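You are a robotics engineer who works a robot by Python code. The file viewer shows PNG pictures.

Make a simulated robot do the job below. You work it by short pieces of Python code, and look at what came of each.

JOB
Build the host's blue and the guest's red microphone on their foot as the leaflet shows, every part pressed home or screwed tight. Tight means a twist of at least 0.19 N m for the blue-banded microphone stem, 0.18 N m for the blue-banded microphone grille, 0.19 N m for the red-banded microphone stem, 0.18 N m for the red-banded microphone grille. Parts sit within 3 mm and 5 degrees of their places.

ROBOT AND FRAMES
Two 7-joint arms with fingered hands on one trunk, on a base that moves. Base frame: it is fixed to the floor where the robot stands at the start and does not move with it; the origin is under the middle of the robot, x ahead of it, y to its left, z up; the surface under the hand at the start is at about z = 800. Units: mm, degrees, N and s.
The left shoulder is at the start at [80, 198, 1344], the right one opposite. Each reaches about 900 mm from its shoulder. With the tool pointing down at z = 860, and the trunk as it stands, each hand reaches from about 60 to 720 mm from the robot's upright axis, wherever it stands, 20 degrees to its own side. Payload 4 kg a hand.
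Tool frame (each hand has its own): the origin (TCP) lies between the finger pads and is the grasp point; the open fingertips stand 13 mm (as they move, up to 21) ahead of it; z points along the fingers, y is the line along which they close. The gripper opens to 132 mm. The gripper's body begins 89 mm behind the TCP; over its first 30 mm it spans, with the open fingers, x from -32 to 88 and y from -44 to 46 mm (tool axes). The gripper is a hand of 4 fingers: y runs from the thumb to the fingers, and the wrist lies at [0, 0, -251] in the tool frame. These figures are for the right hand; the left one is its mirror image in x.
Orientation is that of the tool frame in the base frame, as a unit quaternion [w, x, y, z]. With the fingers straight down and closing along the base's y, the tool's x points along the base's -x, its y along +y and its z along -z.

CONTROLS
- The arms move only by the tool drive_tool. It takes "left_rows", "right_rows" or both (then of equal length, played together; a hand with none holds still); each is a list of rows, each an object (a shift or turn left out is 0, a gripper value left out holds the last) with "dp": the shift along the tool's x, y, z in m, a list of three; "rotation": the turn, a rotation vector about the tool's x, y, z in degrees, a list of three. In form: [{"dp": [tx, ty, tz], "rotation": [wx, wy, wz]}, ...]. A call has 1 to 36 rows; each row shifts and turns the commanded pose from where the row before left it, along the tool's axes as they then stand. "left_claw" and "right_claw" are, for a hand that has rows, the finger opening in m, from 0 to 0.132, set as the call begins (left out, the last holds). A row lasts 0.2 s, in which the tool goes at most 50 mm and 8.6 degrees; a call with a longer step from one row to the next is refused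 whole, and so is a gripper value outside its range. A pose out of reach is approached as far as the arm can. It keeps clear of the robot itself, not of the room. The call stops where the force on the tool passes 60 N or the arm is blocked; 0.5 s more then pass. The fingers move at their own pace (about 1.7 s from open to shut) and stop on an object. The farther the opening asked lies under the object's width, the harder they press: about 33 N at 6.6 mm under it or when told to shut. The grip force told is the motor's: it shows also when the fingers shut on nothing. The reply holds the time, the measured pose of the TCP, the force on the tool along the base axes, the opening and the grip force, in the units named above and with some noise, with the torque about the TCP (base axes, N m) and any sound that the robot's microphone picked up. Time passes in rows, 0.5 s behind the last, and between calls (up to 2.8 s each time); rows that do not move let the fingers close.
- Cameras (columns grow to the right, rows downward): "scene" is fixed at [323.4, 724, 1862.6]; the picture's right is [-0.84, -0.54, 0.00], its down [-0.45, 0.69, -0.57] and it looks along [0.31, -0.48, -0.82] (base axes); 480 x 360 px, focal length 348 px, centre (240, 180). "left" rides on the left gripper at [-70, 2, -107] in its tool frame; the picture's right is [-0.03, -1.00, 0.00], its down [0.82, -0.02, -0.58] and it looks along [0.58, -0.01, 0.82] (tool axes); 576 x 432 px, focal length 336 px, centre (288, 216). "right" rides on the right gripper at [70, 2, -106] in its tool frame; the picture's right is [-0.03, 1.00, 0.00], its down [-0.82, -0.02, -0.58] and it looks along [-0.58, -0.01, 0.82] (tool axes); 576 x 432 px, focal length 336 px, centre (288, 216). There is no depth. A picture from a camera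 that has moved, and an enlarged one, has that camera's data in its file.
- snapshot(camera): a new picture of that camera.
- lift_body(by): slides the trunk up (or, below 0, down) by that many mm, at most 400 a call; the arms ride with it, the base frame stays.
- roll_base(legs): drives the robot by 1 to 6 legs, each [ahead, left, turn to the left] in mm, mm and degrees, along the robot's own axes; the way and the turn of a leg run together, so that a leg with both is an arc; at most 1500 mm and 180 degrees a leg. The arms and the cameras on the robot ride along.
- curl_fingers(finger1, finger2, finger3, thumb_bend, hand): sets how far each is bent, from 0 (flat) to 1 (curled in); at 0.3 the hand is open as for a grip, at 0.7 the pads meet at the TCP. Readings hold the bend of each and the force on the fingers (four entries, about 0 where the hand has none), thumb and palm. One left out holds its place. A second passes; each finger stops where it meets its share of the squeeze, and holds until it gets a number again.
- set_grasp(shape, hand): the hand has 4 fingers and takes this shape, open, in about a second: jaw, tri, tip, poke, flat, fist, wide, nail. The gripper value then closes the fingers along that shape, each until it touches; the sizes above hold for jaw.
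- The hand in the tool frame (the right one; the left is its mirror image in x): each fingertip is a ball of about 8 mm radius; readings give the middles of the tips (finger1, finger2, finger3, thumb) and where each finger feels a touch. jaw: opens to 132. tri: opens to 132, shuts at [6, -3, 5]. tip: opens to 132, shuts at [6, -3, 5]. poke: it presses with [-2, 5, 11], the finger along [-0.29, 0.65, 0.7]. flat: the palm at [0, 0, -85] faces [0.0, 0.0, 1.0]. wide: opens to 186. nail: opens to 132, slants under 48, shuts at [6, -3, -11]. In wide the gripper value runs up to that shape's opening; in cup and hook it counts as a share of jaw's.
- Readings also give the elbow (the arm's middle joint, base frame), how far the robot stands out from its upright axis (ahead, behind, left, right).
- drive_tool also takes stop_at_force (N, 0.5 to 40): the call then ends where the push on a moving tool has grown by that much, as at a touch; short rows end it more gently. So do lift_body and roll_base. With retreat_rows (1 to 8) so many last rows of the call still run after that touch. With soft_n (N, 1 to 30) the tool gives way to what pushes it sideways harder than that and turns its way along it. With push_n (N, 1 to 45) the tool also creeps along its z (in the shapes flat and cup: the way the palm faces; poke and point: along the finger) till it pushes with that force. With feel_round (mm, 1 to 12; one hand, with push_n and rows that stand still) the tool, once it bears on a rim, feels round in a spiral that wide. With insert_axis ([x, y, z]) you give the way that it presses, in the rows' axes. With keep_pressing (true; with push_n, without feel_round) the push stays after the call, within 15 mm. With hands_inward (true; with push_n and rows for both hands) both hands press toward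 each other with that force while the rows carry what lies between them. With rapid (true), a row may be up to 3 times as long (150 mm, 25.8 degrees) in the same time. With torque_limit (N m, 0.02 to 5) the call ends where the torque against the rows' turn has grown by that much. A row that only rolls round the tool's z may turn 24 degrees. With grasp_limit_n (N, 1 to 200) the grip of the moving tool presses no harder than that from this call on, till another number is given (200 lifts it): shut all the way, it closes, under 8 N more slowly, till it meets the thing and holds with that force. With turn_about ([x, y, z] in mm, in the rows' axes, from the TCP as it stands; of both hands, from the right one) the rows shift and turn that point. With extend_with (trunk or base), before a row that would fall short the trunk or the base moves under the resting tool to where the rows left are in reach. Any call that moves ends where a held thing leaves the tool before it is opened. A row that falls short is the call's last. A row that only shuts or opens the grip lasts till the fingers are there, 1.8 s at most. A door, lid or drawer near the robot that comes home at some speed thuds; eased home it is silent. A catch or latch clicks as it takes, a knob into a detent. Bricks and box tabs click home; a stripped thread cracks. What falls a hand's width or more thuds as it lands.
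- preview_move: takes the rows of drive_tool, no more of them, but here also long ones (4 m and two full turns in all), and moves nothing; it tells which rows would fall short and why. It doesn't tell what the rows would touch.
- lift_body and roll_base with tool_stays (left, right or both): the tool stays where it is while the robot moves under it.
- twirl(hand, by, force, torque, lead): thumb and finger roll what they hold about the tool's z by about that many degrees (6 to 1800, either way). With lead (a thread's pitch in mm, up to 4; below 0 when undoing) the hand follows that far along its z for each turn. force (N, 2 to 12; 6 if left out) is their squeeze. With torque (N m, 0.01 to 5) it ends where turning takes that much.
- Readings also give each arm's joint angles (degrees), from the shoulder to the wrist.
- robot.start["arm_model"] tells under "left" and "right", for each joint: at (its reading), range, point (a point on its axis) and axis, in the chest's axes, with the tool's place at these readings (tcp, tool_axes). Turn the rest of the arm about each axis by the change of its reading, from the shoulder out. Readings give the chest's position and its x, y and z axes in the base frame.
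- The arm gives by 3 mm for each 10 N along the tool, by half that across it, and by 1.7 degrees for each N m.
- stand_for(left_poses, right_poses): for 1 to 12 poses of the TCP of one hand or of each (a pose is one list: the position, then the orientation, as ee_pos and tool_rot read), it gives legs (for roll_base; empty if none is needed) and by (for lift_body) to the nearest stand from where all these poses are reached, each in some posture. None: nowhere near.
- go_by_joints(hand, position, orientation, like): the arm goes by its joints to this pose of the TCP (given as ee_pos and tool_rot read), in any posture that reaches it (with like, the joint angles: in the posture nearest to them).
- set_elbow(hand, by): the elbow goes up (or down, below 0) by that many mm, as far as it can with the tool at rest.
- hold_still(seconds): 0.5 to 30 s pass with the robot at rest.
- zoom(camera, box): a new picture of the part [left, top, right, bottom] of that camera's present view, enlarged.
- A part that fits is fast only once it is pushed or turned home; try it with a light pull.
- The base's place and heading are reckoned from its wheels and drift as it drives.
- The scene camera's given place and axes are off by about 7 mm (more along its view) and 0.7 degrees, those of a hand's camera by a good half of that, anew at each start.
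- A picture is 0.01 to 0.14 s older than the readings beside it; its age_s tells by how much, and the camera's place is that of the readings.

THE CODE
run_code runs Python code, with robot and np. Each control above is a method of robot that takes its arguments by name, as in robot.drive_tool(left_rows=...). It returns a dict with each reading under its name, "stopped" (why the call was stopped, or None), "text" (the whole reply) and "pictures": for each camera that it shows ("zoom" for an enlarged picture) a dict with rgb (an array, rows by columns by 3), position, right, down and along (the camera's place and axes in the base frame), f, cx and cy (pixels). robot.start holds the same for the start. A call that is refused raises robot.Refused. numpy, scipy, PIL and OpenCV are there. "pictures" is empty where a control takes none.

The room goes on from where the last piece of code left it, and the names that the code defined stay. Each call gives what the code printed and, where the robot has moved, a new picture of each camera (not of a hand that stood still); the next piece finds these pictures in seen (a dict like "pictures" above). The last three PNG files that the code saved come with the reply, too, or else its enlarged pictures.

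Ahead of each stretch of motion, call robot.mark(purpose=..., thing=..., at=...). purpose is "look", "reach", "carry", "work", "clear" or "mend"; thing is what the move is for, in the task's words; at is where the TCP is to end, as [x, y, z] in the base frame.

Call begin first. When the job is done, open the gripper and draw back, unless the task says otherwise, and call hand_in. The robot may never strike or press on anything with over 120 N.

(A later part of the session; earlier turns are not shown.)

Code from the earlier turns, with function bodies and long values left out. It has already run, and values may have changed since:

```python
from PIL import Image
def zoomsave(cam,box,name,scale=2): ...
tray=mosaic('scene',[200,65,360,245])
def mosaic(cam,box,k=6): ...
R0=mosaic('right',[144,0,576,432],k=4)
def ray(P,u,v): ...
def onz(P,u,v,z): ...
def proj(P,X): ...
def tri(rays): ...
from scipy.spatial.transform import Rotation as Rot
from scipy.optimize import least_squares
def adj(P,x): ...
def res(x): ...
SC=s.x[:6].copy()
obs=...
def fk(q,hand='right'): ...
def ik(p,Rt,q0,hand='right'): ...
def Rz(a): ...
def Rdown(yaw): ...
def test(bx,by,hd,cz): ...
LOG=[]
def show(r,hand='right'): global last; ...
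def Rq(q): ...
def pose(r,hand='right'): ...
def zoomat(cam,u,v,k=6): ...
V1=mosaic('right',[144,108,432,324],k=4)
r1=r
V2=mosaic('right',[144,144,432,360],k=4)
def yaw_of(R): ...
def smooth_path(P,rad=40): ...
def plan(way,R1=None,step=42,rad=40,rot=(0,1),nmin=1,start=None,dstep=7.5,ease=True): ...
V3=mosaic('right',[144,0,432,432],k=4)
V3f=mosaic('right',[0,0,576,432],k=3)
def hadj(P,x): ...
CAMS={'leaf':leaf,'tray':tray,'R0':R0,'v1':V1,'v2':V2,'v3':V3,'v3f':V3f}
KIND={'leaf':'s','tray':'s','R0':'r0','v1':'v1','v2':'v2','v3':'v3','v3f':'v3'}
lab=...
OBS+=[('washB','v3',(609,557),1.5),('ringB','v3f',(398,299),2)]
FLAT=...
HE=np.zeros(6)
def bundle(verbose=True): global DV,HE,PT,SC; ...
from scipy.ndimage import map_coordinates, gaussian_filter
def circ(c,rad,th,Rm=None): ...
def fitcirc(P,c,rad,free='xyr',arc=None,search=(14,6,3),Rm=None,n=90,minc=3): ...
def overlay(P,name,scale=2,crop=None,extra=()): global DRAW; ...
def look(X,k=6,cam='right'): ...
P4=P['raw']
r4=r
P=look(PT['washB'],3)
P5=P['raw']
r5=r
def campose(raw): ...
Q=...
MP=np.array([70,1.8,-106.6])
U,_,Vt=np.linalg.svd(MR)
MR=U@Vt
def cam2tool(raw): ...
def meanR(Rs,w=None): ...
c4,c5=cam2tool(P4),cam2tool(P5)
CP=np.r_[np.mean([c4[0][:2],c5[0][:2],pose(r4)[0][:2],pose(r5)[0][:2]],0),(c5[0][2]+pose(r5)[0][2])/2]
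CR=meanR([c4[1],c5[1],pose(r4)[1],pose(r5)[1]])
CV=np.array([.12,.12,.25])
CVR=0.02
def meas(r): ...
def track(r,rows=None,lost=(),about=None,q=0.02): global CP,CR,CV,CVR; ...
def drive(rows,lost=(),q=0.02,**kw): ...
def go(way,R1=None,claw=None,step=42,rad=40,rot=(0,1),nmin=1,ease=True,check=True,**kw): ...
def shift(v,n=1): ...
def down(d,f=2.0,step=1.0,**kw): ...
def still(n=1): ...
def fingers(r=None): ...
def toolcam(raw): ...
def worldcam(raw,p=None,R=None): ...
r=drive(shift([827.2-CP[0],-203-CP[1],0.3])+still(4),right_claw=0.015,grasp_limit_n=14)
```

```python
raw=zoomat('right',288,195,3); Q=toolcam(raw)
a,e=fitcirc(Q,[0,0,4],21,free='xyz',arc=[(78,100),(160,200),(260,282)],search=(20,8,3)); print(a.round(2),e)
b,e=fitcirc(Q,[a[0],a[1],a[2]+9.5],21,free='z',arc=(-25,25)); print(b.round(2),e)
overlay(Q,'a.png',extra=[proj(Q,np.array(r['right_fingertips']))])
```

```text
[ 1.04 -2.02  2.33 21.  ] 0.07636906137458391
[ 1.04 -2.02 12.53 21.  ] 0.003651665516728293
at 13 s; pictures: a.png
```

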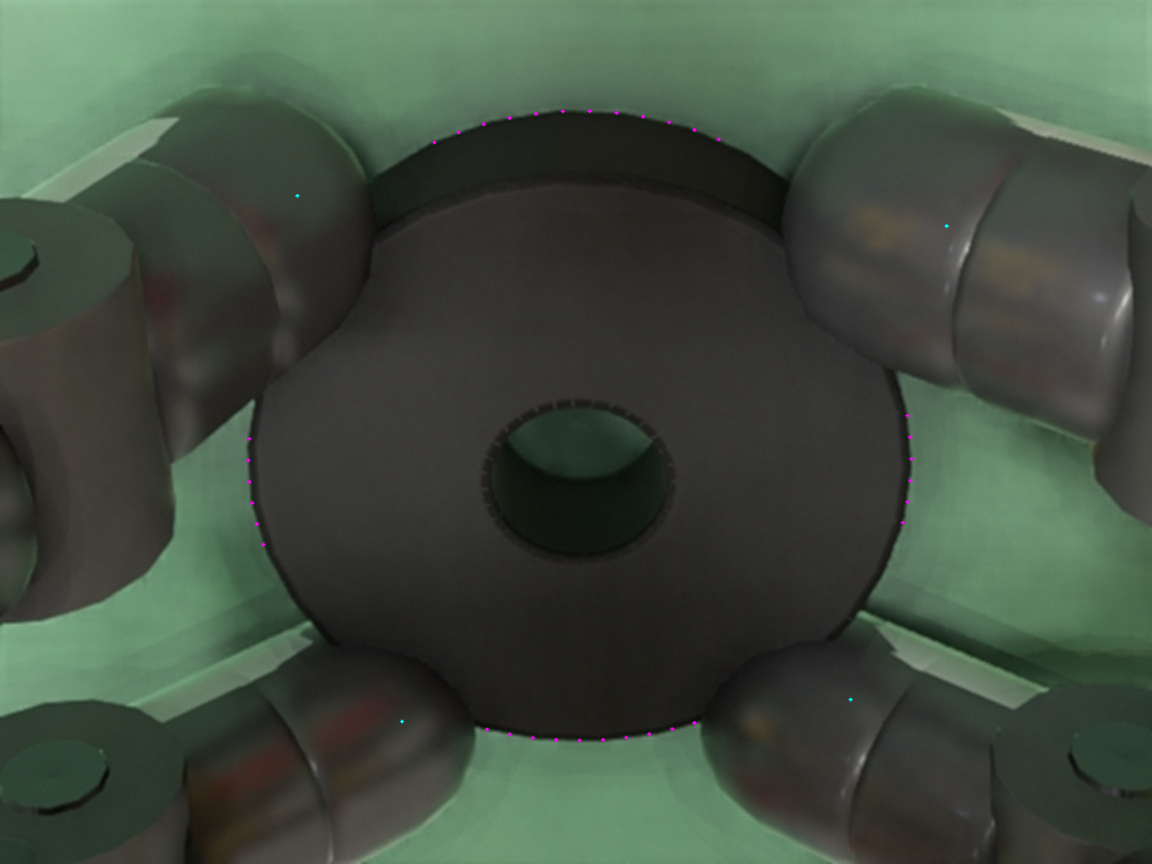

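```python
def nomcam(raw,p,R):
    Q=dict(raw); Q['position']=p+R@MP; Q['right'],Q['down'],Q['along']=(R@MR).T; return Q
def avgpose(raw,rr):
    a=cam2tool(raw);b=pose(rr); return (a[0]+b[0])/2,meanR([a[1],b[1]])
def fromlog(t): return [l for l in LOG if l['t']==t][0]
CAMS.update({'R0':nomcam(R0,*avgpose(R0,robot.start)),'v1':nomcam(V1,*avgpose(V1,r1)),'v2':nomcam(V2,*avgpose(V2,LOG[1])),
 'v3':nomcam(V3,np.array([822.8,-205,895.1]),avgpose(V3,LOG[2])[1]),'v3f':nomcam(V3f,np.array([822.8,-205,895.1]),avgpose(V3,LOG[2])[1]),
 'v4':nomcam(P4,np.array([828.3,-201.7,825.0]),CR),'v5':nomcam(P5,np.array([828.3,-201.7,820.3]),CR)})
KIND.update({'v4':'v4','v5':'v5'})
def centre_px(raw,c,rad,**kw):
    Q=hadj(raw,HE); a,e=fitcirc(Q,c,rad,**kw); return proj(Q,a[:3])
OBS=[o for o in OBS if not(o[0]=='washB' and o[1]=='v3')]
for nm,raw in (('v3',V3),('v4',P4),('v5',P5)):
    OBS.append(('washB',nm,centre_px(raw,[827.5,-202.5,816.5],21,arc=[(80,110),(150,210),(250,280)],search=(20,8,3)),0.7))
TIPS=[(V3,np.array(t_),uv,6) for t_,uv in (((18,35.8,5),(975,632)),((18,-35.8,5),(172,650)),((-18,35.8,5),(922,955)),((-18,-35.8,5),(243,970)))]
PINS=[(V3f,(1,1),(1351,474)),(V3f,(1,-1),(427,511)),(V3f,(-1,1),(1273,755)),(V3f,(-1,-1),(464,770))]
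ZK={'washB':(816.8,0.5)}; XK={}; VSIG={}
def bundle(verbose=True):
    global SC,HE,PT,DV
    names=sorted({o[0] for o in OBS}); I={n:i for i,n in enumerate(names)}
    kinds=sorted({KIND[o[1]] for o in OBS}-{'s'}); J={n:i for i,n in enumerate(kinds)}
    def cam(x,c):
        k=KIND[c]
        if k=='s': return adj(CAMS[c],x[:6])
        return adj(hadj(CAMS[c],x[6:12]),x[15+6*J[k]:21+6*J[k]])
    x0=np.r_[SC,HE,28,46,-20,np.zeros(6*len(kinds))]; n0=len(x0)
    X0=[tri([ray(cam(x0,o[1]),*o[2]) for o in OBS if o[0]==n])[0] for n in names]
    def res(x):
        X=x[n0:].reshape(-1,3); C={c:cam(x,c) for c in {o[1] for o in OBS}}
        out=[(proj(C[o[1]],X[I[o[0]]])-o[2])/o[3] for o in OBS]
        out+=[x[:3]/7,x[3:6]/0.6,x[6:9]/2.5,x[9:12]/0.3]
        for k in kinds:
            sg=[4,4,.6,.12,.12,.4] if k=='r0' else [.5,.5,.5,.12,.12,.12]
            out.append(x[15+6*J[k]:21+6*J[k]]/sg)
        for g in FLAT:
            z=np.array([X[I[n],2] for n in g]); out.append((z-z.mean())/0.15)
        for n,(z,sg) in ZK.items(): out.append([(X[I[n],2]-z)/sg])
        for n,(z,sg) in XK.items(): out.append((X[I[n],:2]-z)/sg)
        for raw,(sx,sy),uv in PINS:
            out.append((proj(hadj(nomcam(raw,np.zeros(3),np.eye(3)),x[6:12]),[x[12]-18+18*sx,x[13]*sy,x[14]])-uv)/4)
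        for raw,t_,uv,sg in TIPS:
            out.append((proj(hadj(nomcam(raw,np.zeros(3),np.eye(3)),x[6:12]),t_)-uv)/sg)
        return np.concatenate(out)
    s=least_squares(res,np.r_[x0,np.ravel(X0)])
    SC=s.x[:6];HE=s.x[6:12];PT={n:s.x[n0:].reshape(-1,3)[I[n]] for n in names}
    DV={k:s.x[15+6*J[k]:21+6*J[k]] for k in kinds}
    sd=np.sqrt(np.diag(np.linalg.inv(s.jac.T@s.jac)))
    print('cost',round(s.cost,1),'n',len(s.fun),'SC',SC.round(2),'HE',HE.round(2),'sd',sd[6:12].round(2),'pin',s.x[12:15].round(1))
    if verbose:
        for k in kinds: print(k,DV[k].round(2))
        for n in names: print(n,PT[n].round(1),sd[n0+3*I[n]:n0+3*I[n]+3].round(1))
    for o,e in zip(OBS,s.fun[:2*len(OBS)].reshape(-1,2)):
        if np.abs(e).max()>2.5: print('outlier',o,e.round(1))
    print('pins,tips',s.fun[-16:].round(1))
bundle()
raw=zoomat('right',288,195,3); Q=toolcam(raw)
a,e=fitcirc(Q,[0,0,4],21,free='xyz',arc=[(78,100),(160,200),(260,282)],search=(20,8,3)); print(a.round(2),e)
```

```text
cost 64.0 n 215 SC [-3.05  2.02  4.31 -0.41  0.35 -0.24] HE [-1.79 -1.11  0.67  0.45  0.3   0.  ] sd [0.5  0.43 0.69 0.14 0.2  0.12] pin [ 24.1  48.8 -10.7]
r0 [ 3.08  0.07  0.05 -0.03  0.05  0.44]
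v1 [ 0.08  0.08 -0.02  0.02 -0.03 -0.03]
v2 [ 0.07 -0.3   0.26  0.01 -0.05 -0.03]
v3 [-0.07  0.22 -0.08  0.04  0.02  0.03]
v4 [-0.22  0.01 -0.09  0.01  0.03 -0.01]
v5 [ 0.11 -0.02  0.05 -0.01 -0.01  0.01]
G1 [795.7 101.3 817.2] [1.  0.7 1.5]
G2 [815.2  98.1 817.2] [1.1 0.7 1.5]
G3 [825.9 167.  817.2] [1.2 0.8 1.5]
G4 [806.4 170.1 817.2] [1.1 0.8 1.5]
H1 [819.1 249.2 817.2] [1.3 1.1 1.5]
H2 [838.6 246.  817.2] [1.4 1.1 1.5]
H3 [849.4 314.9 817.2] [1.5 1.3 1.5]
H4 [830.  317.6 817.2] [1.5 1.3 1.5]
bodyR [ 720.7 -429.9  911.7] [1.3 1.3 1. ]
cellA [ 518.6 -244.7  856.4] [1.2 1.3 1. ]
cubeB [ 618.2 -182.2  846.4] [0.9 0.9 0.7]
cubeB_c1 [ 642.8 -208.5  846.3] [0.9 0.9 0.7]
cubeB_c2 [ 591.5 -205.9  846.3] [1.  1.  0.7]
cubeR [ 832.5 -368.8  846.3] [1.  1.1 0.7]
cubeR_c1 [ 845.2 -402.1  846.3] [1.1 1.2 0.7]
cubeR_c2 [ 798.9 -382.2  846.3] [1.  1.1 0.7]
cubeR_c3 [ 819.7 -334.6  846.3] [1.  1.  0.7]
cubeR_c4 [ 865.4 -354.8  846.3] [1.  1.1 0.7]
cupB [ 726.4 -368.   845.7] [1.1 1.1 1. ]
cupR [ 530.  -392.2  845.6] [1.3 1.5 1. ]
ringB [ 773.6 -275.5  816.6] [0.6 0.8 0.9]
sG [850.4 127.6 838.5] [1.3 0.7 1.5]
sH [874.  275.3 838.5] [1.5 1.2 1.5]
washA [ 626.6 -378.5  816.6] [1.1 1.2 0.5]
washB [ 827.2 -202.   816.6] [0.5 0.5 0.5]
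pins,tips [-1.9  2.7 -6.5 -1.2 -0.5 -1.   4.9 -0.7  1.4  0.6  2.5  0.6  1.6 -0.7
  1.3 -0.9]
[ 1.24 -0.84  2.53 21.  ] 0.24652470794876358
at 13 s; pictures: 118_zoom.png
```

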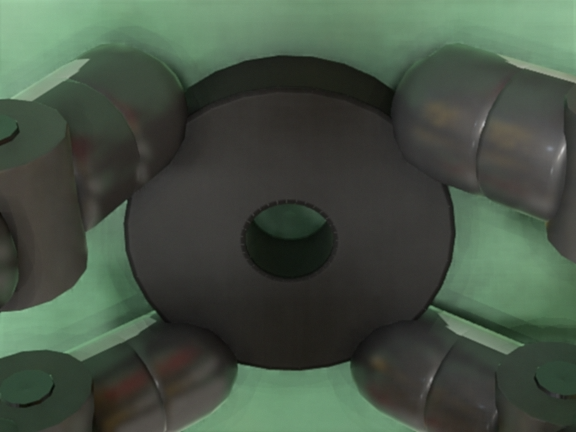

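```python
PINS=[]; bundle(False); print({k:PT[k].round(1) for k in('sG','sH','washA','washB')})
robot.mark(purpose='carry',thing='black washer',at=[874,275,830])
r=go([(CP[0],CP[1],908),(873,275.5,908)],Rdown(-9),rad=50,rot=(0.15,0.9)); fingers()
print(r['right_joint angles'],r['chest position'])
```

```text
Traceback (most recent call last):
  File "code26", line 2, in <module>
    PINS=[]; bundle(False); print({k:PT[k].round(1) for k in('sG','sH','washA','washB')})
             ~~~~~~^^^^^^^
  File "code25", line 48, in bundle
    sd=np.sqrt(np.diag(np.linalg.inv(s.jac.T@s.jac)))
                       ~~~~~~~~~~~~~^^^^^^^^^^^^^^^
numpy.linalg.LinAlgError: Singular matrix
at 13 s; pictures: none, as the robot has not moved
```

```python
PINS=[(V3f,(1,1),(1351,474)),(V3f,(-1,1),(1273,755))]
bundle(False); print({k:PT[k].round(1) for k in('sG','sH','washA','washB')})
robot.mark(purpose='carry',thing='black washer',at=[874,275,830])
r=go([(CP[0],CP[1],908),(873,275.5,908)],Rdown(-9),rad=50,rot=(0.15,0.9)); fingers()
print(r['right_joint angles'],r['chest position'])
```

```text
cost 18.6 n 211 SC [-5.56  2.58  5.13 -0.38  0.26 -0.18] HE [-0.52 -1.41  0.79  0.33  0.15 -0.08] sd [0.56 0.43 0.69 0.14 0.2  0.14] pin [ 27.5  47.8 -15.2]
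pins,tips [ 0.   0.  -0.  -0.4 -0.1 -0.   0.1  0.  -0.2  0.7  0.7  0.6  0.3 -0.6
 -0.1 -1. ]
{'sG': array([850.8, 128.3, 838.4]), 'sH': array([874.4, 276.2, 838.4]), 'washA': array([ 627.1, -377.8,  816.6]), 'washB': array([ 827.8, -201.4,  816.6])}
t 17.4 stop: None | pos [874.5, 273.2, 909.5] q [0.001, 0.08, 0.997, 0.002] F [0.5, -0.7, -0.7] T [0.0, 0.04, 0.0] w 24.6 g 9.7
   cmd [873.5 274.7 908.6] yaw -9.1 tilt [0.04 0.07] innov [ 1.5 -2.3  1.5] [ 0.22 -0.13 -0.18]
   tips [[17.5, 20.3, 4.4], [-18.2, 15.9, 5.1], [-18.4, -15.6, 3.6], [20.0, -18.4, 5.6]] ff [9.7, 6.6, 6.2, 0.0, 10.4, 0.1] touch [[16.1, 16.1, 4.3], [-14.2, 13.9, 4.1], [-14.3, -13.4, 3.4], [15.4, -15.1, 5.4]]
[6.7, 47.2, 8.9, 50.3, 129.8, 134.9, 77.8] [181.2, 105.2, 1287.6]
at 17 s; pictures: scene, right
```

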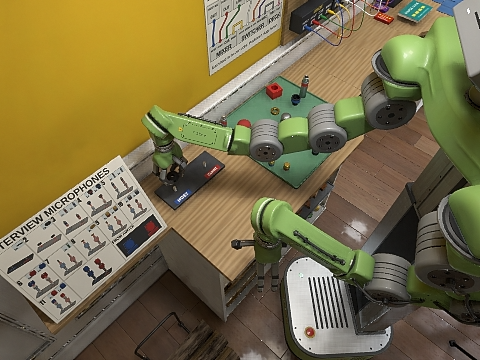

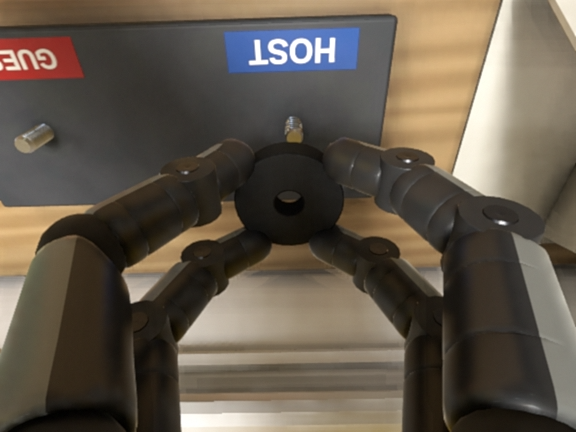

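```python
V6=mosaic('right',[0,0,432,324],k=4); r6=r; pose6=(CP.copy(),CR.copy())
Q=worldcam(V6)
DRAW=[]
overlay(Q,'a.png',scale=1,crop=(0,0,1728,1050),extra=[proj(Q,np.array([PT[k] for k in lab]))])
print({k:proj(Q,PT[k]).round(0).tolist() for k in lab})
P=look([873,275.5,870],6,'scene'); overlay(P,'b.png',2)
```

```text
{'G1': [-253.0, 167.0], 'G2': [-166.0, 326.0], 'G3': [331.0, 312.0], 'G4': [275.0, 151.0], 'H1': [889.0, 135.0], 'H2': [908.0, 298.0], 'H3': [1415.0, 283.0], 'H4': [1426.0, 121.0], 'sG': [85.0, 586.0], 'sH': [1164.0, 561.0]}
at 17 s; pictures: a.png, b.png
```

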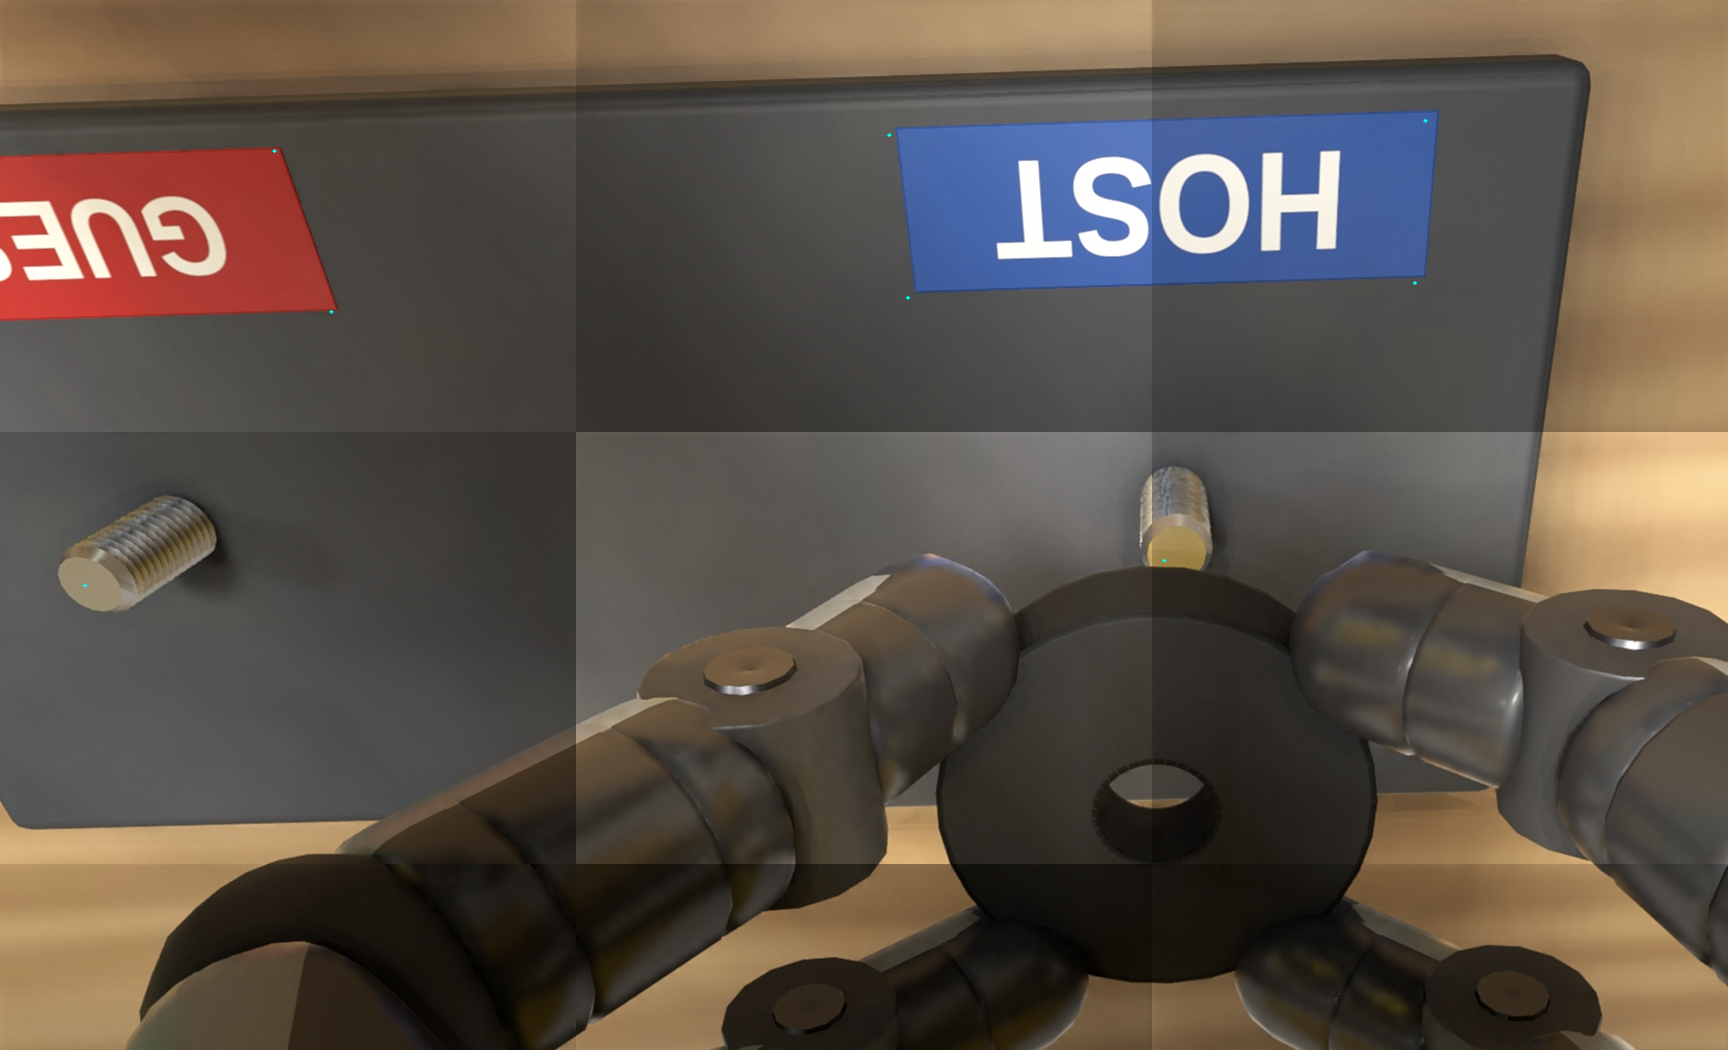

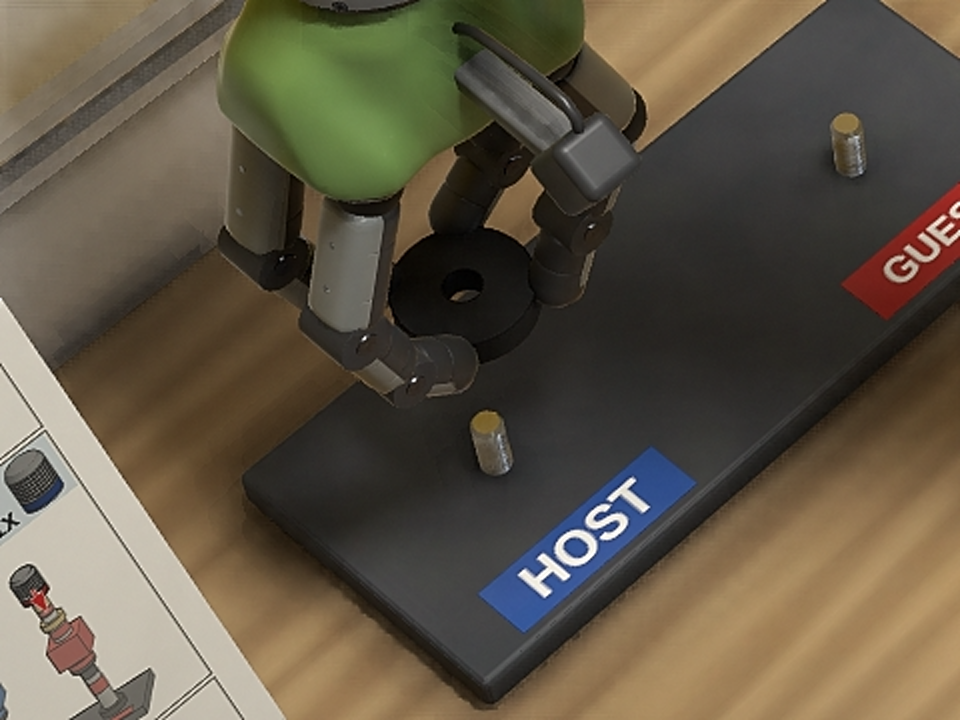

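```python
CAMS['v6']=nomcam(V6,*pose6); KIND['v6']='v6'; CAMS['s6']=P['raw']; KIND['s6']='s'
for k,uv in {'G4':(281,148),'G3':(338,309),'H1':(897,128),'H2':(916,292),'H3':(1425,276),'H4':(1439,111),'sG':(90,584),'sH':(1176,552)}.items(): OBS.append((k,'v6',uv,1.2))
raw=zoomat('right',288,195,3); Q=toolcam(raw)
a,e=fitcirc(Q,[0,0,3],21,free='xyz',arc=[(78,100),(160,200),(260,282)],search=(20,8,3)); print('held',a.round(2),e)
c,e=fitcirc(Q,a[:3]-[0,0,.5],6.1,free='xy',search=(6,3,2)); print('hole',c.round(2),e)
OBS+=[('heldW','v6',proj(toolcam(V6),a[:3]-[0,0,.5]),1),('heldW','s6',(463/2,286/2),0.7)]
bundle(False); print(DV['v6'].round(2))
print({k:PT[k].round(1) for k in('sG','sH','heldW','H1')})
C6=adj(hadj(CAMS['v6'],HE),DV['v6'])
Q=toolcam(raw); a,e=fitcirc(Q,[0,0,3],21,free='xyz',arc=[(78,100),(160,200),(260,282)],search=(20,8,3)); print('held',a.round(2),e)
# foot pose in the tool frame by PnP
def footpnp(raw,obs):
    Q=toolcam(raw); X=np.array([PT[k] for k in obs]); uv=np.array(list(obs.values()))
    def f(x):
        R=Rot.from_rotvec(np.radians(x[3:])).as_matrix()@CR
        return np.r_[(proj(Q,(X-x[:3])@R)-uv).ravel()/1.0,x[3:]/0.15]
    s=least_squares(f,np.r_[CP,0,0,0]); return s.x[:3],Rot.from_rotvec(np.radians(s.x[3:])).as_matrix()@CR,s
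p,R,s=footpnp(V6,{o[0]:o[2] for o in OBS if o[1]=='v6' and o[0]!='heldW'})
print('tool by vision',p.round(2),s.x[3:].round(2),'washer',(p+R@a[:3]).round(2),'cmd',CP.round(2))
```

```text
held [ 1.    0.28  3.26 21.  ] 0.19736231541148597
hole [1.19 0.25 2.76 6.1 ] 0.34043895987772627
cost 23.5 n 237 SC [-6.15  4.08  8.15 -0.37  0.34 -0.12] HE [-0.76 -1.48  0.84  0.29  0.26 -0.09] sd [0.45 0.39 0.67 0.11 0.13 0.12] pin [ 27.6  47.7 -15.2]
pins,tips [ 0.   0.  -0.  -0.4 -0.  -0.   0.   0.  -0.2  0.6  0.6  0.5  0.2 -0.7
 -0.2 -1. ]
[ 0.07 -0.24 -0.11  0.   -0.03 -0.15]
{'sG': array([850.7, 129.2, 838.3]), 'sH': array([873.9, 277.6, 838.2]), 'heldW': array([872.4, 274.8, 906.2]), 'H1': array([819.1, 251.1, 816.7])}
held [ 0.98  0.3   3.26 21.  ] 0.21202706339224958
tool by vision [873.69 274.18 908.57] [ 0.05  0.02 -0.16] washer [872.77 274.64 905.31] cmd [873.53 274.68 908.61]
at 17 s; pictures: 133_zoom.png
```

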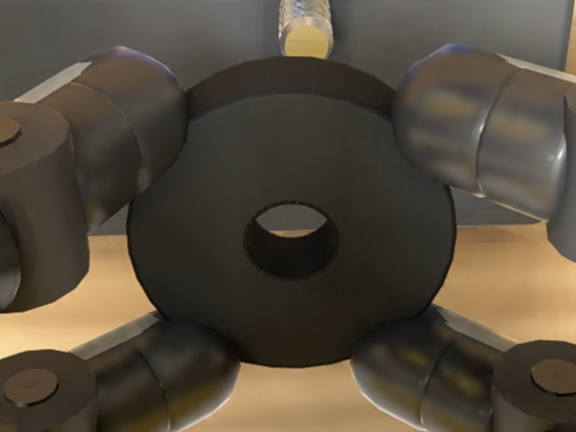

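```python
def footpose(verbose=True,k=2):
    raw=mosaic('right',[0,0,576,432],k=k); Q=toolcam(raw)
    I=raw['rgb'].astype(float); ch=gaussian_filter((I.max(2)-I.min(2))/(I.mean(2)+20),0.8)
    X=[];Tn=[]
    for L in 'GH':
        c=[PT[L+str(i)] for i in(1,2,3,4)]; m=np.mean(c,0)
        for i in range(4):
            a,b=c[i],c[(i+1)%4]; d=(b-a)/np.linalg.norm(b-a); nrm=np.cross(d,[0,0,1]); nrm*=np.sign(nrm@(m-a))
            for t in np.linspace(.1,.9,14): X.append(a+(b-a)*t);Tn.append(nrm)
    X=np.array(X);Tn=np.array(Tn); x=np.r_[CP,0,0,0]
    def pr(x,X): return proj(Q,(X-x[:3])@(Rot.from_rotvec(np.radians(x[3:])).as_matrix()@CR))
    for S in (6*k,3*k,2*k):
        uv=pr(x,X); t=pr(x,X+np.cross(Tn,[0,0,1]))-uv; nn=np.stack([t[:,1],-t[:,0]],1); nn/=np.linalg.norm(nn,axis=1)[:,None]
        nn*=np.sign((nn*(pr(x,X+Tn)-uv)).sum(1))[:,None]
        s_=np.arange(-S,S+.01,.25); G=uv[:,None]+s_[None,:,None]*nn[:,None]
        prof=map_coordinates(ch,[G[...,1]-.5,G[...,0]-.5],order=1,mode='nearest'); g=np.gradient(prof,axis=1)*4
        j=g.argmax(1); E=G[np.arange(len(X)),j]
        ok=(g.max(1)>0.08)&(uv[:,0]>S)&(uv[:,1]>S)&(uv[:,0]<I.shape[1]-S)&(uv[:,1]<I.shape[0]-S)
        def f(x): return np.r_[((pr(x,X)-E)*nn).sum(1)[ok]/1.0,x[3:]/0.05,(x[:3]-CP)/[5,5,.6]]
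        s=least_squares(f,x,loss='soft_l1'); x=s.x
    if verbose: print('   vision tool',x[:3].round(2),'rot',x[3:].round(2),'minus cmd',(x[:3]-CP).round(2),'n',ok.sum(),'res',np.median(np.abs(s.fun[:-6])).round(2))
    return x[:3],Rot.from_rotvec(np.radians(x[3:])).as_matrix()@CR
footpose()
tx,ty=CP[0]+1.3,CP[1]+2.9
r=go([(tx,ty,885),(tx,ty,855)],Rdown(-9),step=16,rad=10)
p,R=footpose(); print('washer',(p+R@[1,.3,13]).round(2),'stud',PT['sH'].round(2))
P=look(PT['sH'],6,'scene'); overlay(P,'b.png',2,extra=[proj(P,circ(p+R@[1,.3,3],21,np.linspace(0,6.28,40))),proj(P,PT['sH'])])
```

```text
vision tool [873.7  274.34 908.28] rot [-0.06  0.01 -0.17] minus cmd [ 0.17 -0.34 -0.33] n 87 res 0.51
t 18.9 stop: None | pos [877.1, 276.9, 854.7] q [-0.001, 0.081, 0.997, 0.0] F [-0.4, -0.5, -0.7] T [-0.02, -0.03, 0.04] w 25.3 g 9.6
   cmd [875.5 277.4 854.9] yaw -9.1 tilt [-0.03  0.  ] innov [ 2.3 -0.7 -0.3] [ 0.01  0.11 -0.29]
   vision tool [876.42 277.97 854.14] rot [-0.18  0.01 -0.03] minus cmd [ 0.91  0.59 -0.77] n 60 res 0.49
washer [875.47 278.39 841.14] stud [873.93 277.62 838.22]
at 19 s; pictures: scene, right, b.png
```

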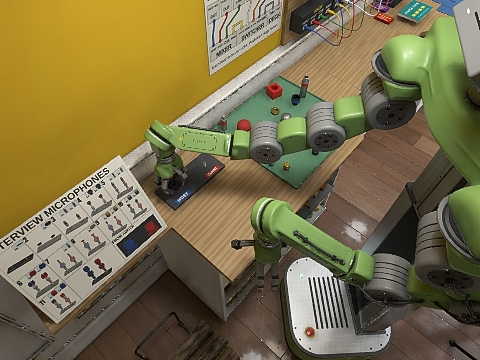

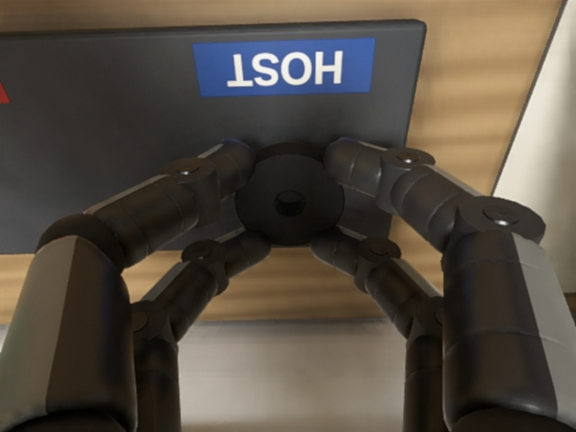

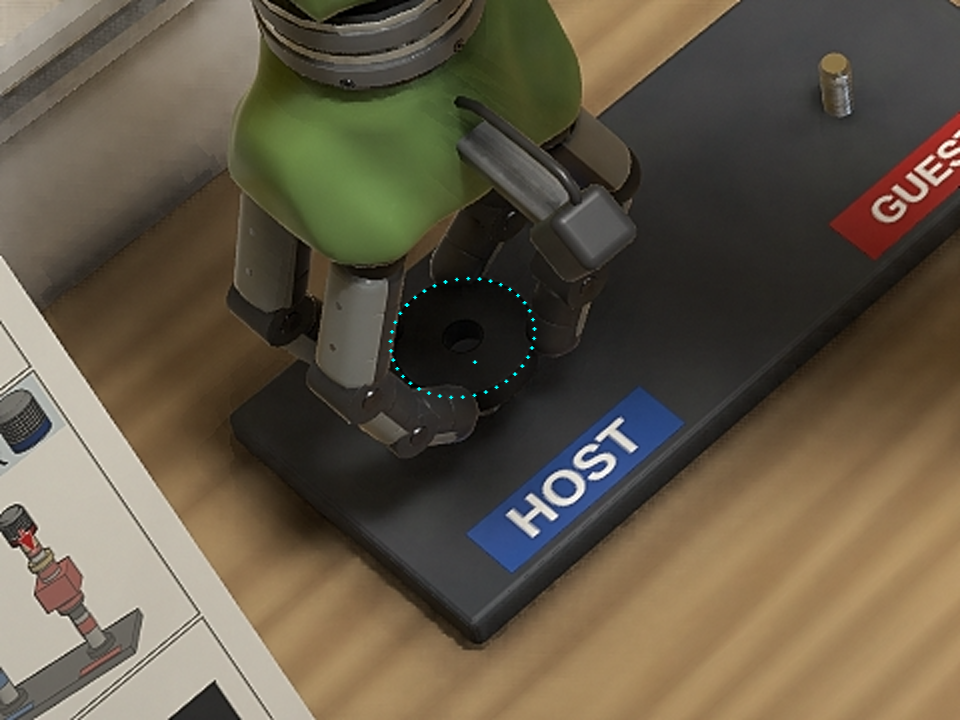

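```python
rows=shift([-1.5,-0.8,-0.5])+shift([0,0,-8],5)+shift([0,0,-13],4)+shift([0,0,-5],4)
r=drive(rows,lost='z',stop_at_force=3); fingers()
p,R=footpose(); print('washer',(p+R@[1,.3,13]).round(2),'stud',PT['sH'].round(2))
```

```text
t 22.2 stop: None | pos [873.9, 276.6, 829.6] q [0.0, 0.081, 0.997, 0.001] F [0.7, 0.9, -0.6] T [0.01, -0.01, 0.0] w 25.4 g 10.5
   cmd [874.  276.6 829.6] yaw -9.1 tilt [-0.02  0.03] innov [-0.1  0.   1.2] [ 0.11 -0.04 -0.21]
   tips [[17.5, 20.3, 4.4], [-18.2, 15.9, 5.1], [-18.4, -15.6, 3.6], [18.3, -19.3, 3.6]] ff [10.5, 7.0, 6.0, 0.1, 11.7, 0.0] touch [[15.5, 15.5, 4.3], [-13.8, 13.6, 3.8], [-13.8, -13.2, 5.1], [16.1, -15.7, 3.6]]
   vision tool [874.61 277.38 828.53] rot [ 0.    0.   -0.01] minus cmd [ 0.63  0.79 -1.07] n 56 res 0.26
washer [873.67 277.84 815.53] stud [873.93 277.62 838.22]
at 22 s; pictures: scene, right, 149_zoom.png, 150_zoom.png, 151_zoom.png
```

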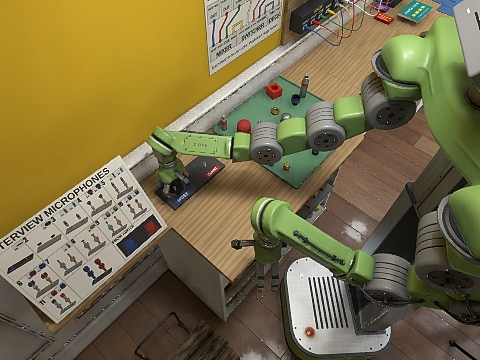

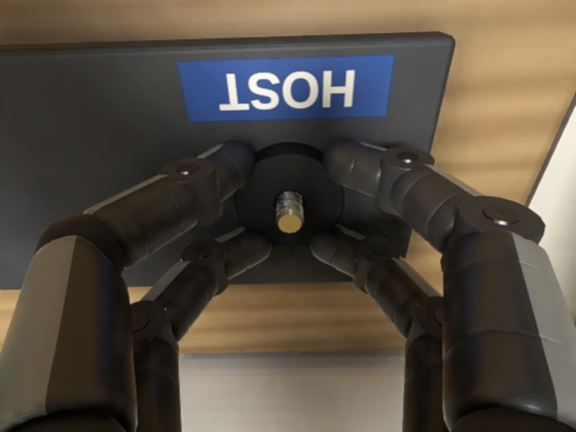

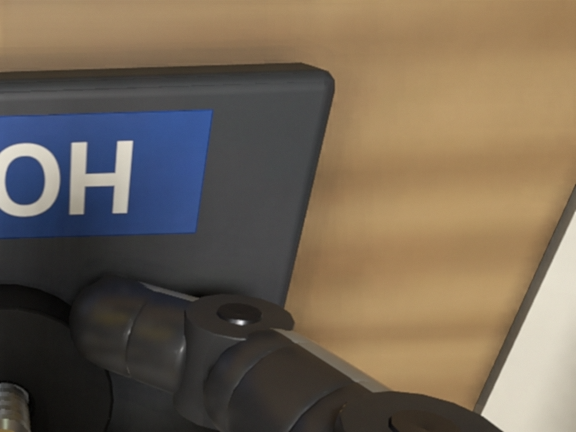

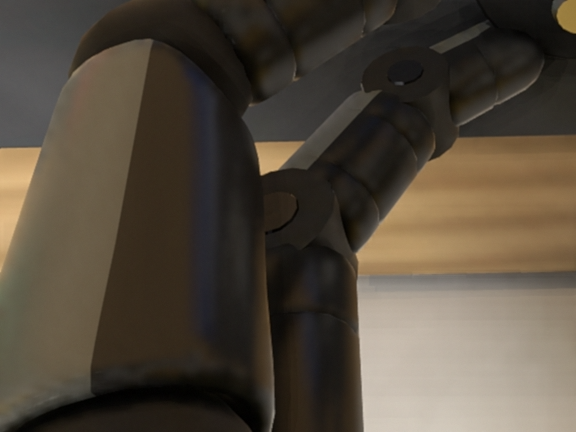

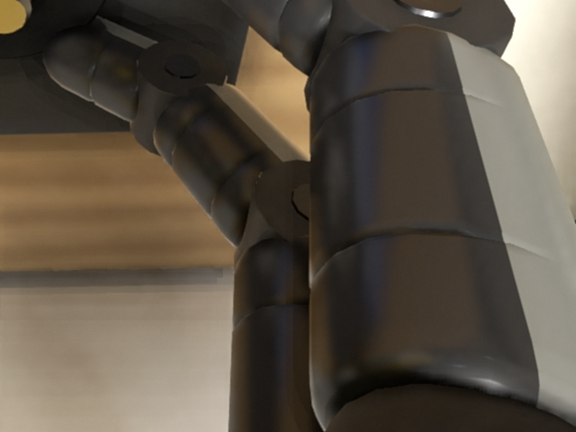

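```python
def quiet(): Image.fromarray(np.zeros((8,8,3),np.uint8)).save('q.png')
r=down(4,f=3,step=1); fingers()
p,R=footpose()
raw=zoomat('right',288,195,3); Q=toolcam(raw)
a,e=fitcirc(Q,[1,0,3],21,free='xyz',arc=[(78,100),(160,200),(260,282)],search=(10,6,3)); print('held',a.round(2),e)
b,e=fitcirc(Q,[1,0,-9],3.9,free='xyr',search=(16,6,3)); print('stud top',b.round(2),e)
overlay(Q,'a.png',1.5)
```

```text
t 23.3 stop: stopped in row 3 (right hand): the force on the tool changed by as much as was asked; the commanded pose now lies on the row's line, as far along as the tool got | pos [874.3, 277.1, 829.3] q [-0.001, 0.081, 0.997, 0.0] F [-0.4, 0.3, 0.2] T [-0.01, 0.02, -0.04] w 25.5 g 13.0
   cmd [874.1 276.7 829.3] yaw -9.2 tilt [-0.04  0.03] innov [0.3 0.5 3.7] [-0.02  0.09 -0.15]
   tips [[17.5, 20.3, 4.4], [-18.2, 15.9, 5.1], [-18.4, -15.6, 3.6], [18.0, -18.3, 4.0]] ff [13.7, 9.2, 8.8, 0.0, 15.6, 0.0] touch [[15.3, 15.3, 3.9], [-13.5, 14.4, 6.1], [-13.8, -13.3, 5.6], [16.0, -14.8, 5.1]]
   vision tool [874.96 277.6  828.37] rot [ 0.    0.   -0.01] minus cmd [ 0.91  0.9  -0.91] n 56 res 0.26
held [ 1.41  0.2   2.66 21.  ] 0.23629483897229409
stud top [ 0.53  0.07 -9.    4.02] 0.037204573569192184
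at 23 s; pictures: scene, a.png
```

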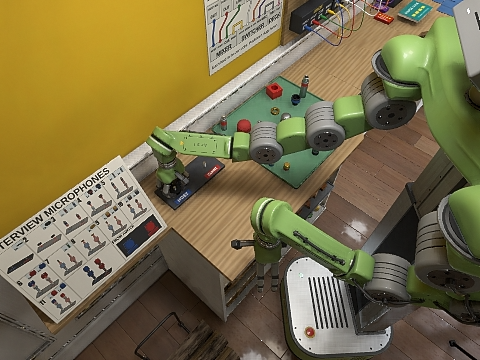

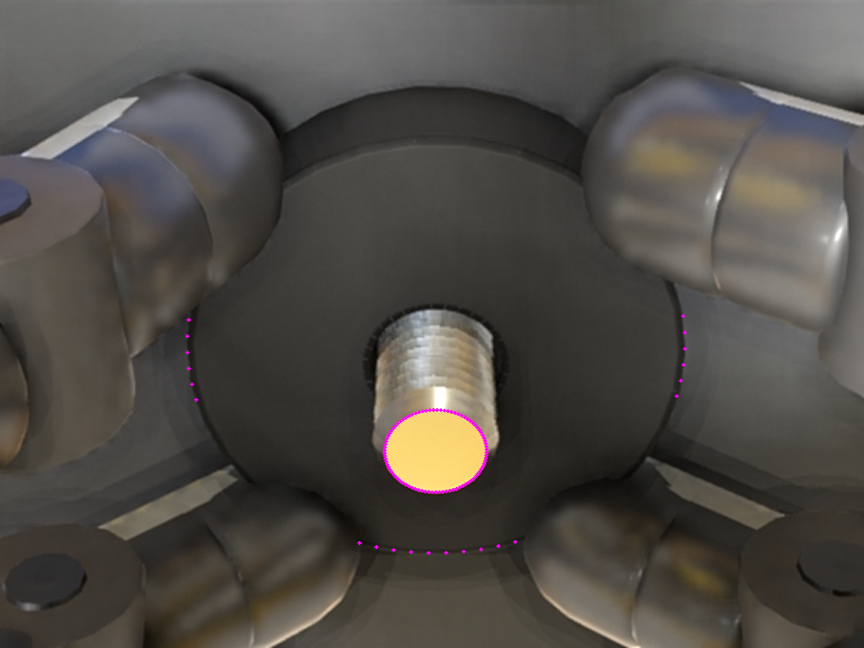

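```python
Cs=adj(CAMS['s6'],SC); Ch=worldcam(robot.start['pictures']['right'],*pose6)
for nm,a,b in (('PIP',(366,345),(497,215)),('DIP',(415,386),(407.5,156))):
    X,e=tri([ray(Cs,a[0]/2,a[1]/2),ray(Ch,*b)]); print(nm,(pose6[1].T@(X-pose6[0])).round(1),np.round(e,1))
T=adj(tray,SC); FLOOR=806.7
PARTS={}
dims={'stemR':(12.5,75),'stemB':(12.5,75),'bodyB':(15,105),'bodyR':(15,105),'grilleR':(21,56),'grilleB':(21,56),'foamR':(30,62),'foamB':(30,62),'capB':(11.5,25),'capR':(11.5,25),'cellB':(14.5,50),'ringA':(19,10),'ringB':(19,10),'cupB':(21,39)}
for k,(b,t,w) in obs.items():
    if k in dims: PARTS[k]=[*onz(T,b[0]/1.5,b[1]/1.5,FLOOR)[:2],dims[k][0],FLOOR+dims[k][1]]
for k,(rr,h) in {'cellA':(14.5,50),'cubeB':(35,40),'cubeR':(35,40),'cupB':(21,39),'cupR':(21,39),'ringB':(19,10),'washA':(21,10),'bodyR':(15,105)}.items(): PARTS[k]=[*PT[k][:2],rr,FLOOR+h]
PARTS['ringA'][:2]=onz(adj(hadj(CAMS['R0'],HE),DV['r0']),523+100,238+300,816.7)[:2]
PARTS['H']=[*PT['sH'][:2],21,838];PARTS['G']=[*PT['sG'][:2],21,838]
for k,v in PARTS.items(): print(k,np.round(v,1))
quiet()
```

```text
PIP [ 26.4  47.4 -43.1] [0.3 0.3]
DIP [ 26.4  36.6 -11.7] [0.4 0.4]
stemR [904.3 -75.6  12.5 881.7]
stemB [ 673.9 -115.4   12.5  881.7]
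bodyB [750.7 -96.5  15.  911.7]
bodyR [ 721.4 -429.8   15.   911.7]
grilleR [690.3 -50.3  21.  862.7]
grilleB [ 707.  -243.7   21.   862.7]
foamR [ 825.3 -106.    30.   868.7]
foamB [ 583.2 -269.3   30.   868.7]
capB [647.1 -22.4  11.5 831.7]
capR [589.4 -36.   11.5 831.7]
cellB [ 530.6 -166.9   14.5  856.7]
ringA [ 486.2 -314.4   19.   816.7]
ringB [ 774.4 -275.    19.   816.7]
cupB [ 727.  -367.8   21.   845.7]
cellA [ 518.4 -244.6   14.5  856.7]
cubeB [ 618.2 -181.8   35.   846.7]
cubeR [ 833.7 -368.5   35.   846.7]
cupR [ 530.  -392.1   21.   845.7]
washA [ 627.  -378.3   21.   816.7]
H [873.9 277.6  21.  838. ]
G [850.7 129.2  21.  838. ]
at 23 s; pictures: q.png
```

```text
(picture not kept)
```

```python
def handspheres(w,held=None):
    ty=w/2+8; S=[]
    for sx in(-18,18):
        for sy in(-1,1):
            ch=np.array([[sx,sy*ty,5,8],[sx,sy*(36.6+.7*(ty-20)),-12,10],[sx,sy*(47.4+.4*(ty-20)),-43,12],[sx,sy*34,-89,12]])
            for i in range(3):
                for t in(0,.33,.66): S.append(ch[i]*(1-t)+ch[i+1]*t)
    for x in(-12,12):
        for y in(-24,0,24): S.append([x,y,-108,22])
    S+=[[78,2,-114,22],[50,2,-130,18],[0,0,-160,42],[0,0,-210,48],[0,0,-255,55]]
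    if held is not None:
        rr,z0,z1=held
        for z in np.linspace(z0,z1,max(2,int((z1-z0)/8))):
            for a in np.arange(0,6.28,.6): S.append([rr*np.cos(a),rr*np.sin(a),z,0])
    return np.array(S,float)
def clearance(rows,w,skip=(),held=None,w2=None):
    p,R=CP.copy(),CR.copy(); best={}
    for i,row in enumerate(rows):
        S=handspheres(w if w2 is None else w+(w2-w)*min(1,i/max(1,abs(w2-w)/15+1)),held)
        dp=R@np.array(row.get('dp',[0,0,0]))*1000; rv=np.radians(row.get('rotation',[0,0,0]))
        for t in(.25,.5,.75,1):
            X=p+dp*t+S[:,:3]@(R@Rot.from_rotvec(rv*t).as_matrix()).T
            for k,(x,y,rr,zt) in PARTS.items():
                if k in skip: continue
                dr=np.hypot(X[:,0]-x,X[:,1]-y)-rr; dz=X[:,2]-zt
                d=(np.where((dr>0)&(dz>0),np.hypot(dr,dz),np.maximum(dr,dz))-S[:,3]).min()
                if d<best.get(k,(1e9,))[0]: best[k]=(round(d,1),i)
            dd=(X[:,0]*.986-X[:,1]*.165-445); d=(np.where(X[:,2]-S[:,3]<925,503-dd,545-dd)-S[:,3]).min()
            if d<best.get('wall',(1e9,))[0]: best['wall']=(round(d,1),i)
        p=p+dp;R=R@Rot.from_rotvec(rv).as_matrix()
    b=sorted(best.items(),key=lambda kv:kv[1][0])[:4]; print('   clearance',[(k,float(d),i) for k,(d,i) in b]); return b[0][1][0]
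def go(way,R1=None,claw=None,step=42,rad=40,rot=(0,1),nmin=1,ease=True,pre=0,skip=(),held=None,minc=5,dry=False,**kw):
    rows=still(pre)+plan(way,R1,step,rad,rot,nmin,start=(CP,CR),ease=ease)
    pv=robot.preview_move(right_rows=rows)['text']
    if 'every row is in reach' not in pv: raise RuntimeError('PREVIEW '+pv)
    c=clearance(rows,last['right_width'],skip,held,claw)
    if dry: return rows
    if c<minc: raise RuntimeError('too close')
    if claw is not None: kw['right_claw']=claw/1000
    return drive(rows,q=0.02+np.linalg.norm(np.array(way[-1])-CP)*0.002,**kw)
def release(w,up=12,thing=''):
    robot.mark(purpose='clear',thing=thing,at=(CP+[0,0,up]).round(0).tolist())
    return drive(still(1),right_claw=w/1000)
wa=PARTS['washA']
way=[(CP[0],CP[1],935),(wa[0],wa[1],940),(wa[0],wa[1],850)]
rows=go(way,Rdown(-40),claw=43,rad=60,rot=(.15,.85),pre=1,skip=('H','washA'),dry=True); print(len(rows))
robot.mark(purpose='clear',thing='black washer',at=[874,277,900])
r=drive(still(1),right_claw=0.043)
robot.mark(purpose='reach',thing='second black washer',at=[627,-378,820])
r=go(way,Rdown(-40),rad=60,rot=(.15,.85),skip=('H','washA'))
def look(X,k=6,cam='right'):
    base=robot.snapshot(camera=cam)['pictures'][cam]
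    A=worldcam if cam=='right' else (lambda P:adj(P,SC))
    u,v=proj(A(base),X); raw=zoomat(cam,u,v,k); P=A(raw); P['raw']=raw; return P
P=look([wa[0],wa[1],812],4)
a,e=fitcirc(P,[wa[0],wa[1],816.3],21,arc=[(80,110),(150,210),(250,280)],search=(24,8,3)); print(a.round(2),e)
overlay(P,'a.png',1)
```

```text
clearance [('bodyB', 12.8, 12), ('cupR', 28.6, 23), ('cupB', 31.7, 23), ('stemB', 45.3, 14)]
24
t 24.8 stop: None | pos [873.8, 276.4, 829.1] q [-0.001, 0.081, 0.997, 0.001] F [-0.6, -0.2, -0.2] T [0.03, -0.05, -0.05] w 38.2 g 0.2
   cmd [874.  276.6 829.2] yaw -9.2 tilt [-0.06  0.05] innov [-0.3 -0.3 -0.2] [ 0.1   0.06 -0.12]
   clearance [('bodyB', 12.8, 11), ('cupR', 29.4, 22), ('cupB', 32.5, 22), ('stemB', 45.4, 13)]
t 30.9 stop: None | pos [628.4, -379.2, 851.8] q [0.002, 0.341, 0.94, -0.001] F [0.5, 1.0, -0.2] T [-0.03, 0.02, 0.01] w 42.7 g 0.1
   cmd [ 628.1 -379.   851.4] yaw -40.0 tilt [ 0.04 -0.04] innov [ 1.4 -0.9  1.8] [-0.19 -0.18  0.12]
[ 628.34 -379.14  816.3    21.95] 0.5454377145333607
at 31 s; pictures: scene, right, a.png
```

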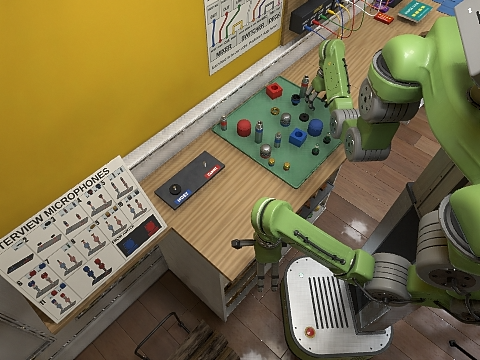

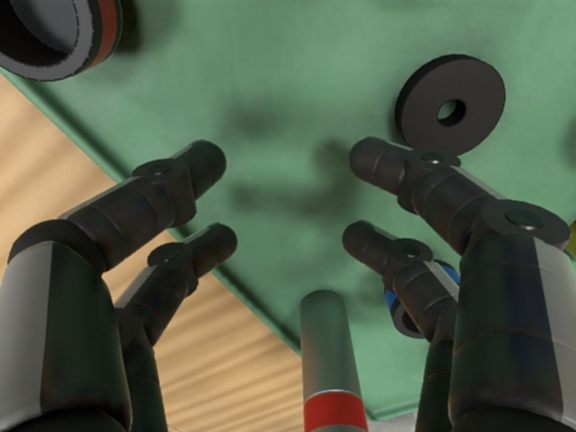

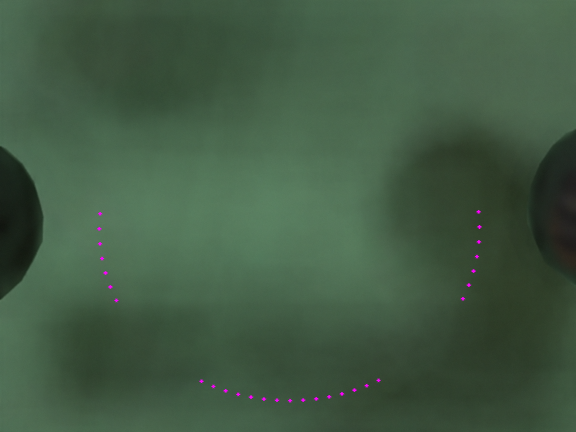

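```python
for l in LOG:
    tail=[x for x in l['text'].split('\n') if ':' not in x or 'sound' in x.lower() or 'hear' in x.lower()]
    print(l['t'],tail,l['right_elbow'])
T2=mosaic('scene',[200,65,360,185]); T2a=adj(T2,SC)
DRAW=[]
overlay(T2a,'a.png',1.5,extra=[proj(T2a,circ([v[0],v[1],FLOOR],v[2],np.linspace(0,6.28,30))) for v in PARTS.values()])
V7=mosaic('right',[0,0,576,432],k=2); Q=worldcam(V7)
overlay(Q,'b.png',1,extra=[proj(Q,circ([v[0],v[1],FLOOR],v[2],np.linspace(0,6.28,30))) for k,v in PARTS.items() if k in('washA','cupR','cupB','bodyR','ringB','grilleB')])
print(onz(Q,900,224,816.7))
```

```text
2.7 [] [447.9, 18.7, 1145.0]
4.0 [] [448.4, 17.6, 1084.8]
6.6 [] [547.4, -92.8, 1062.5]
9.6 [] [543.6, -87.4, 1026.2]
11.6 [] [545.9, -88.8, 1026.6]
12.9 [] [545.9, -88.8, 1026.6]
17.4 [] [605.9, 125.7, 1111.4]
18.9 [] [604.9, 126.3, 1100.6]
22.2 [] [602.2, 125.2, 1100.3]
23.3 [] [606.7, 128.5, 1101.6]
24.8 [] [604.5, 123.4, 1100.2]
30.9 [] [448.3, -133.7, 1041.8]
[ 652.98000973 -310.9514457   816.7       ]
at 31 s; pictures: a.png, b.png
```

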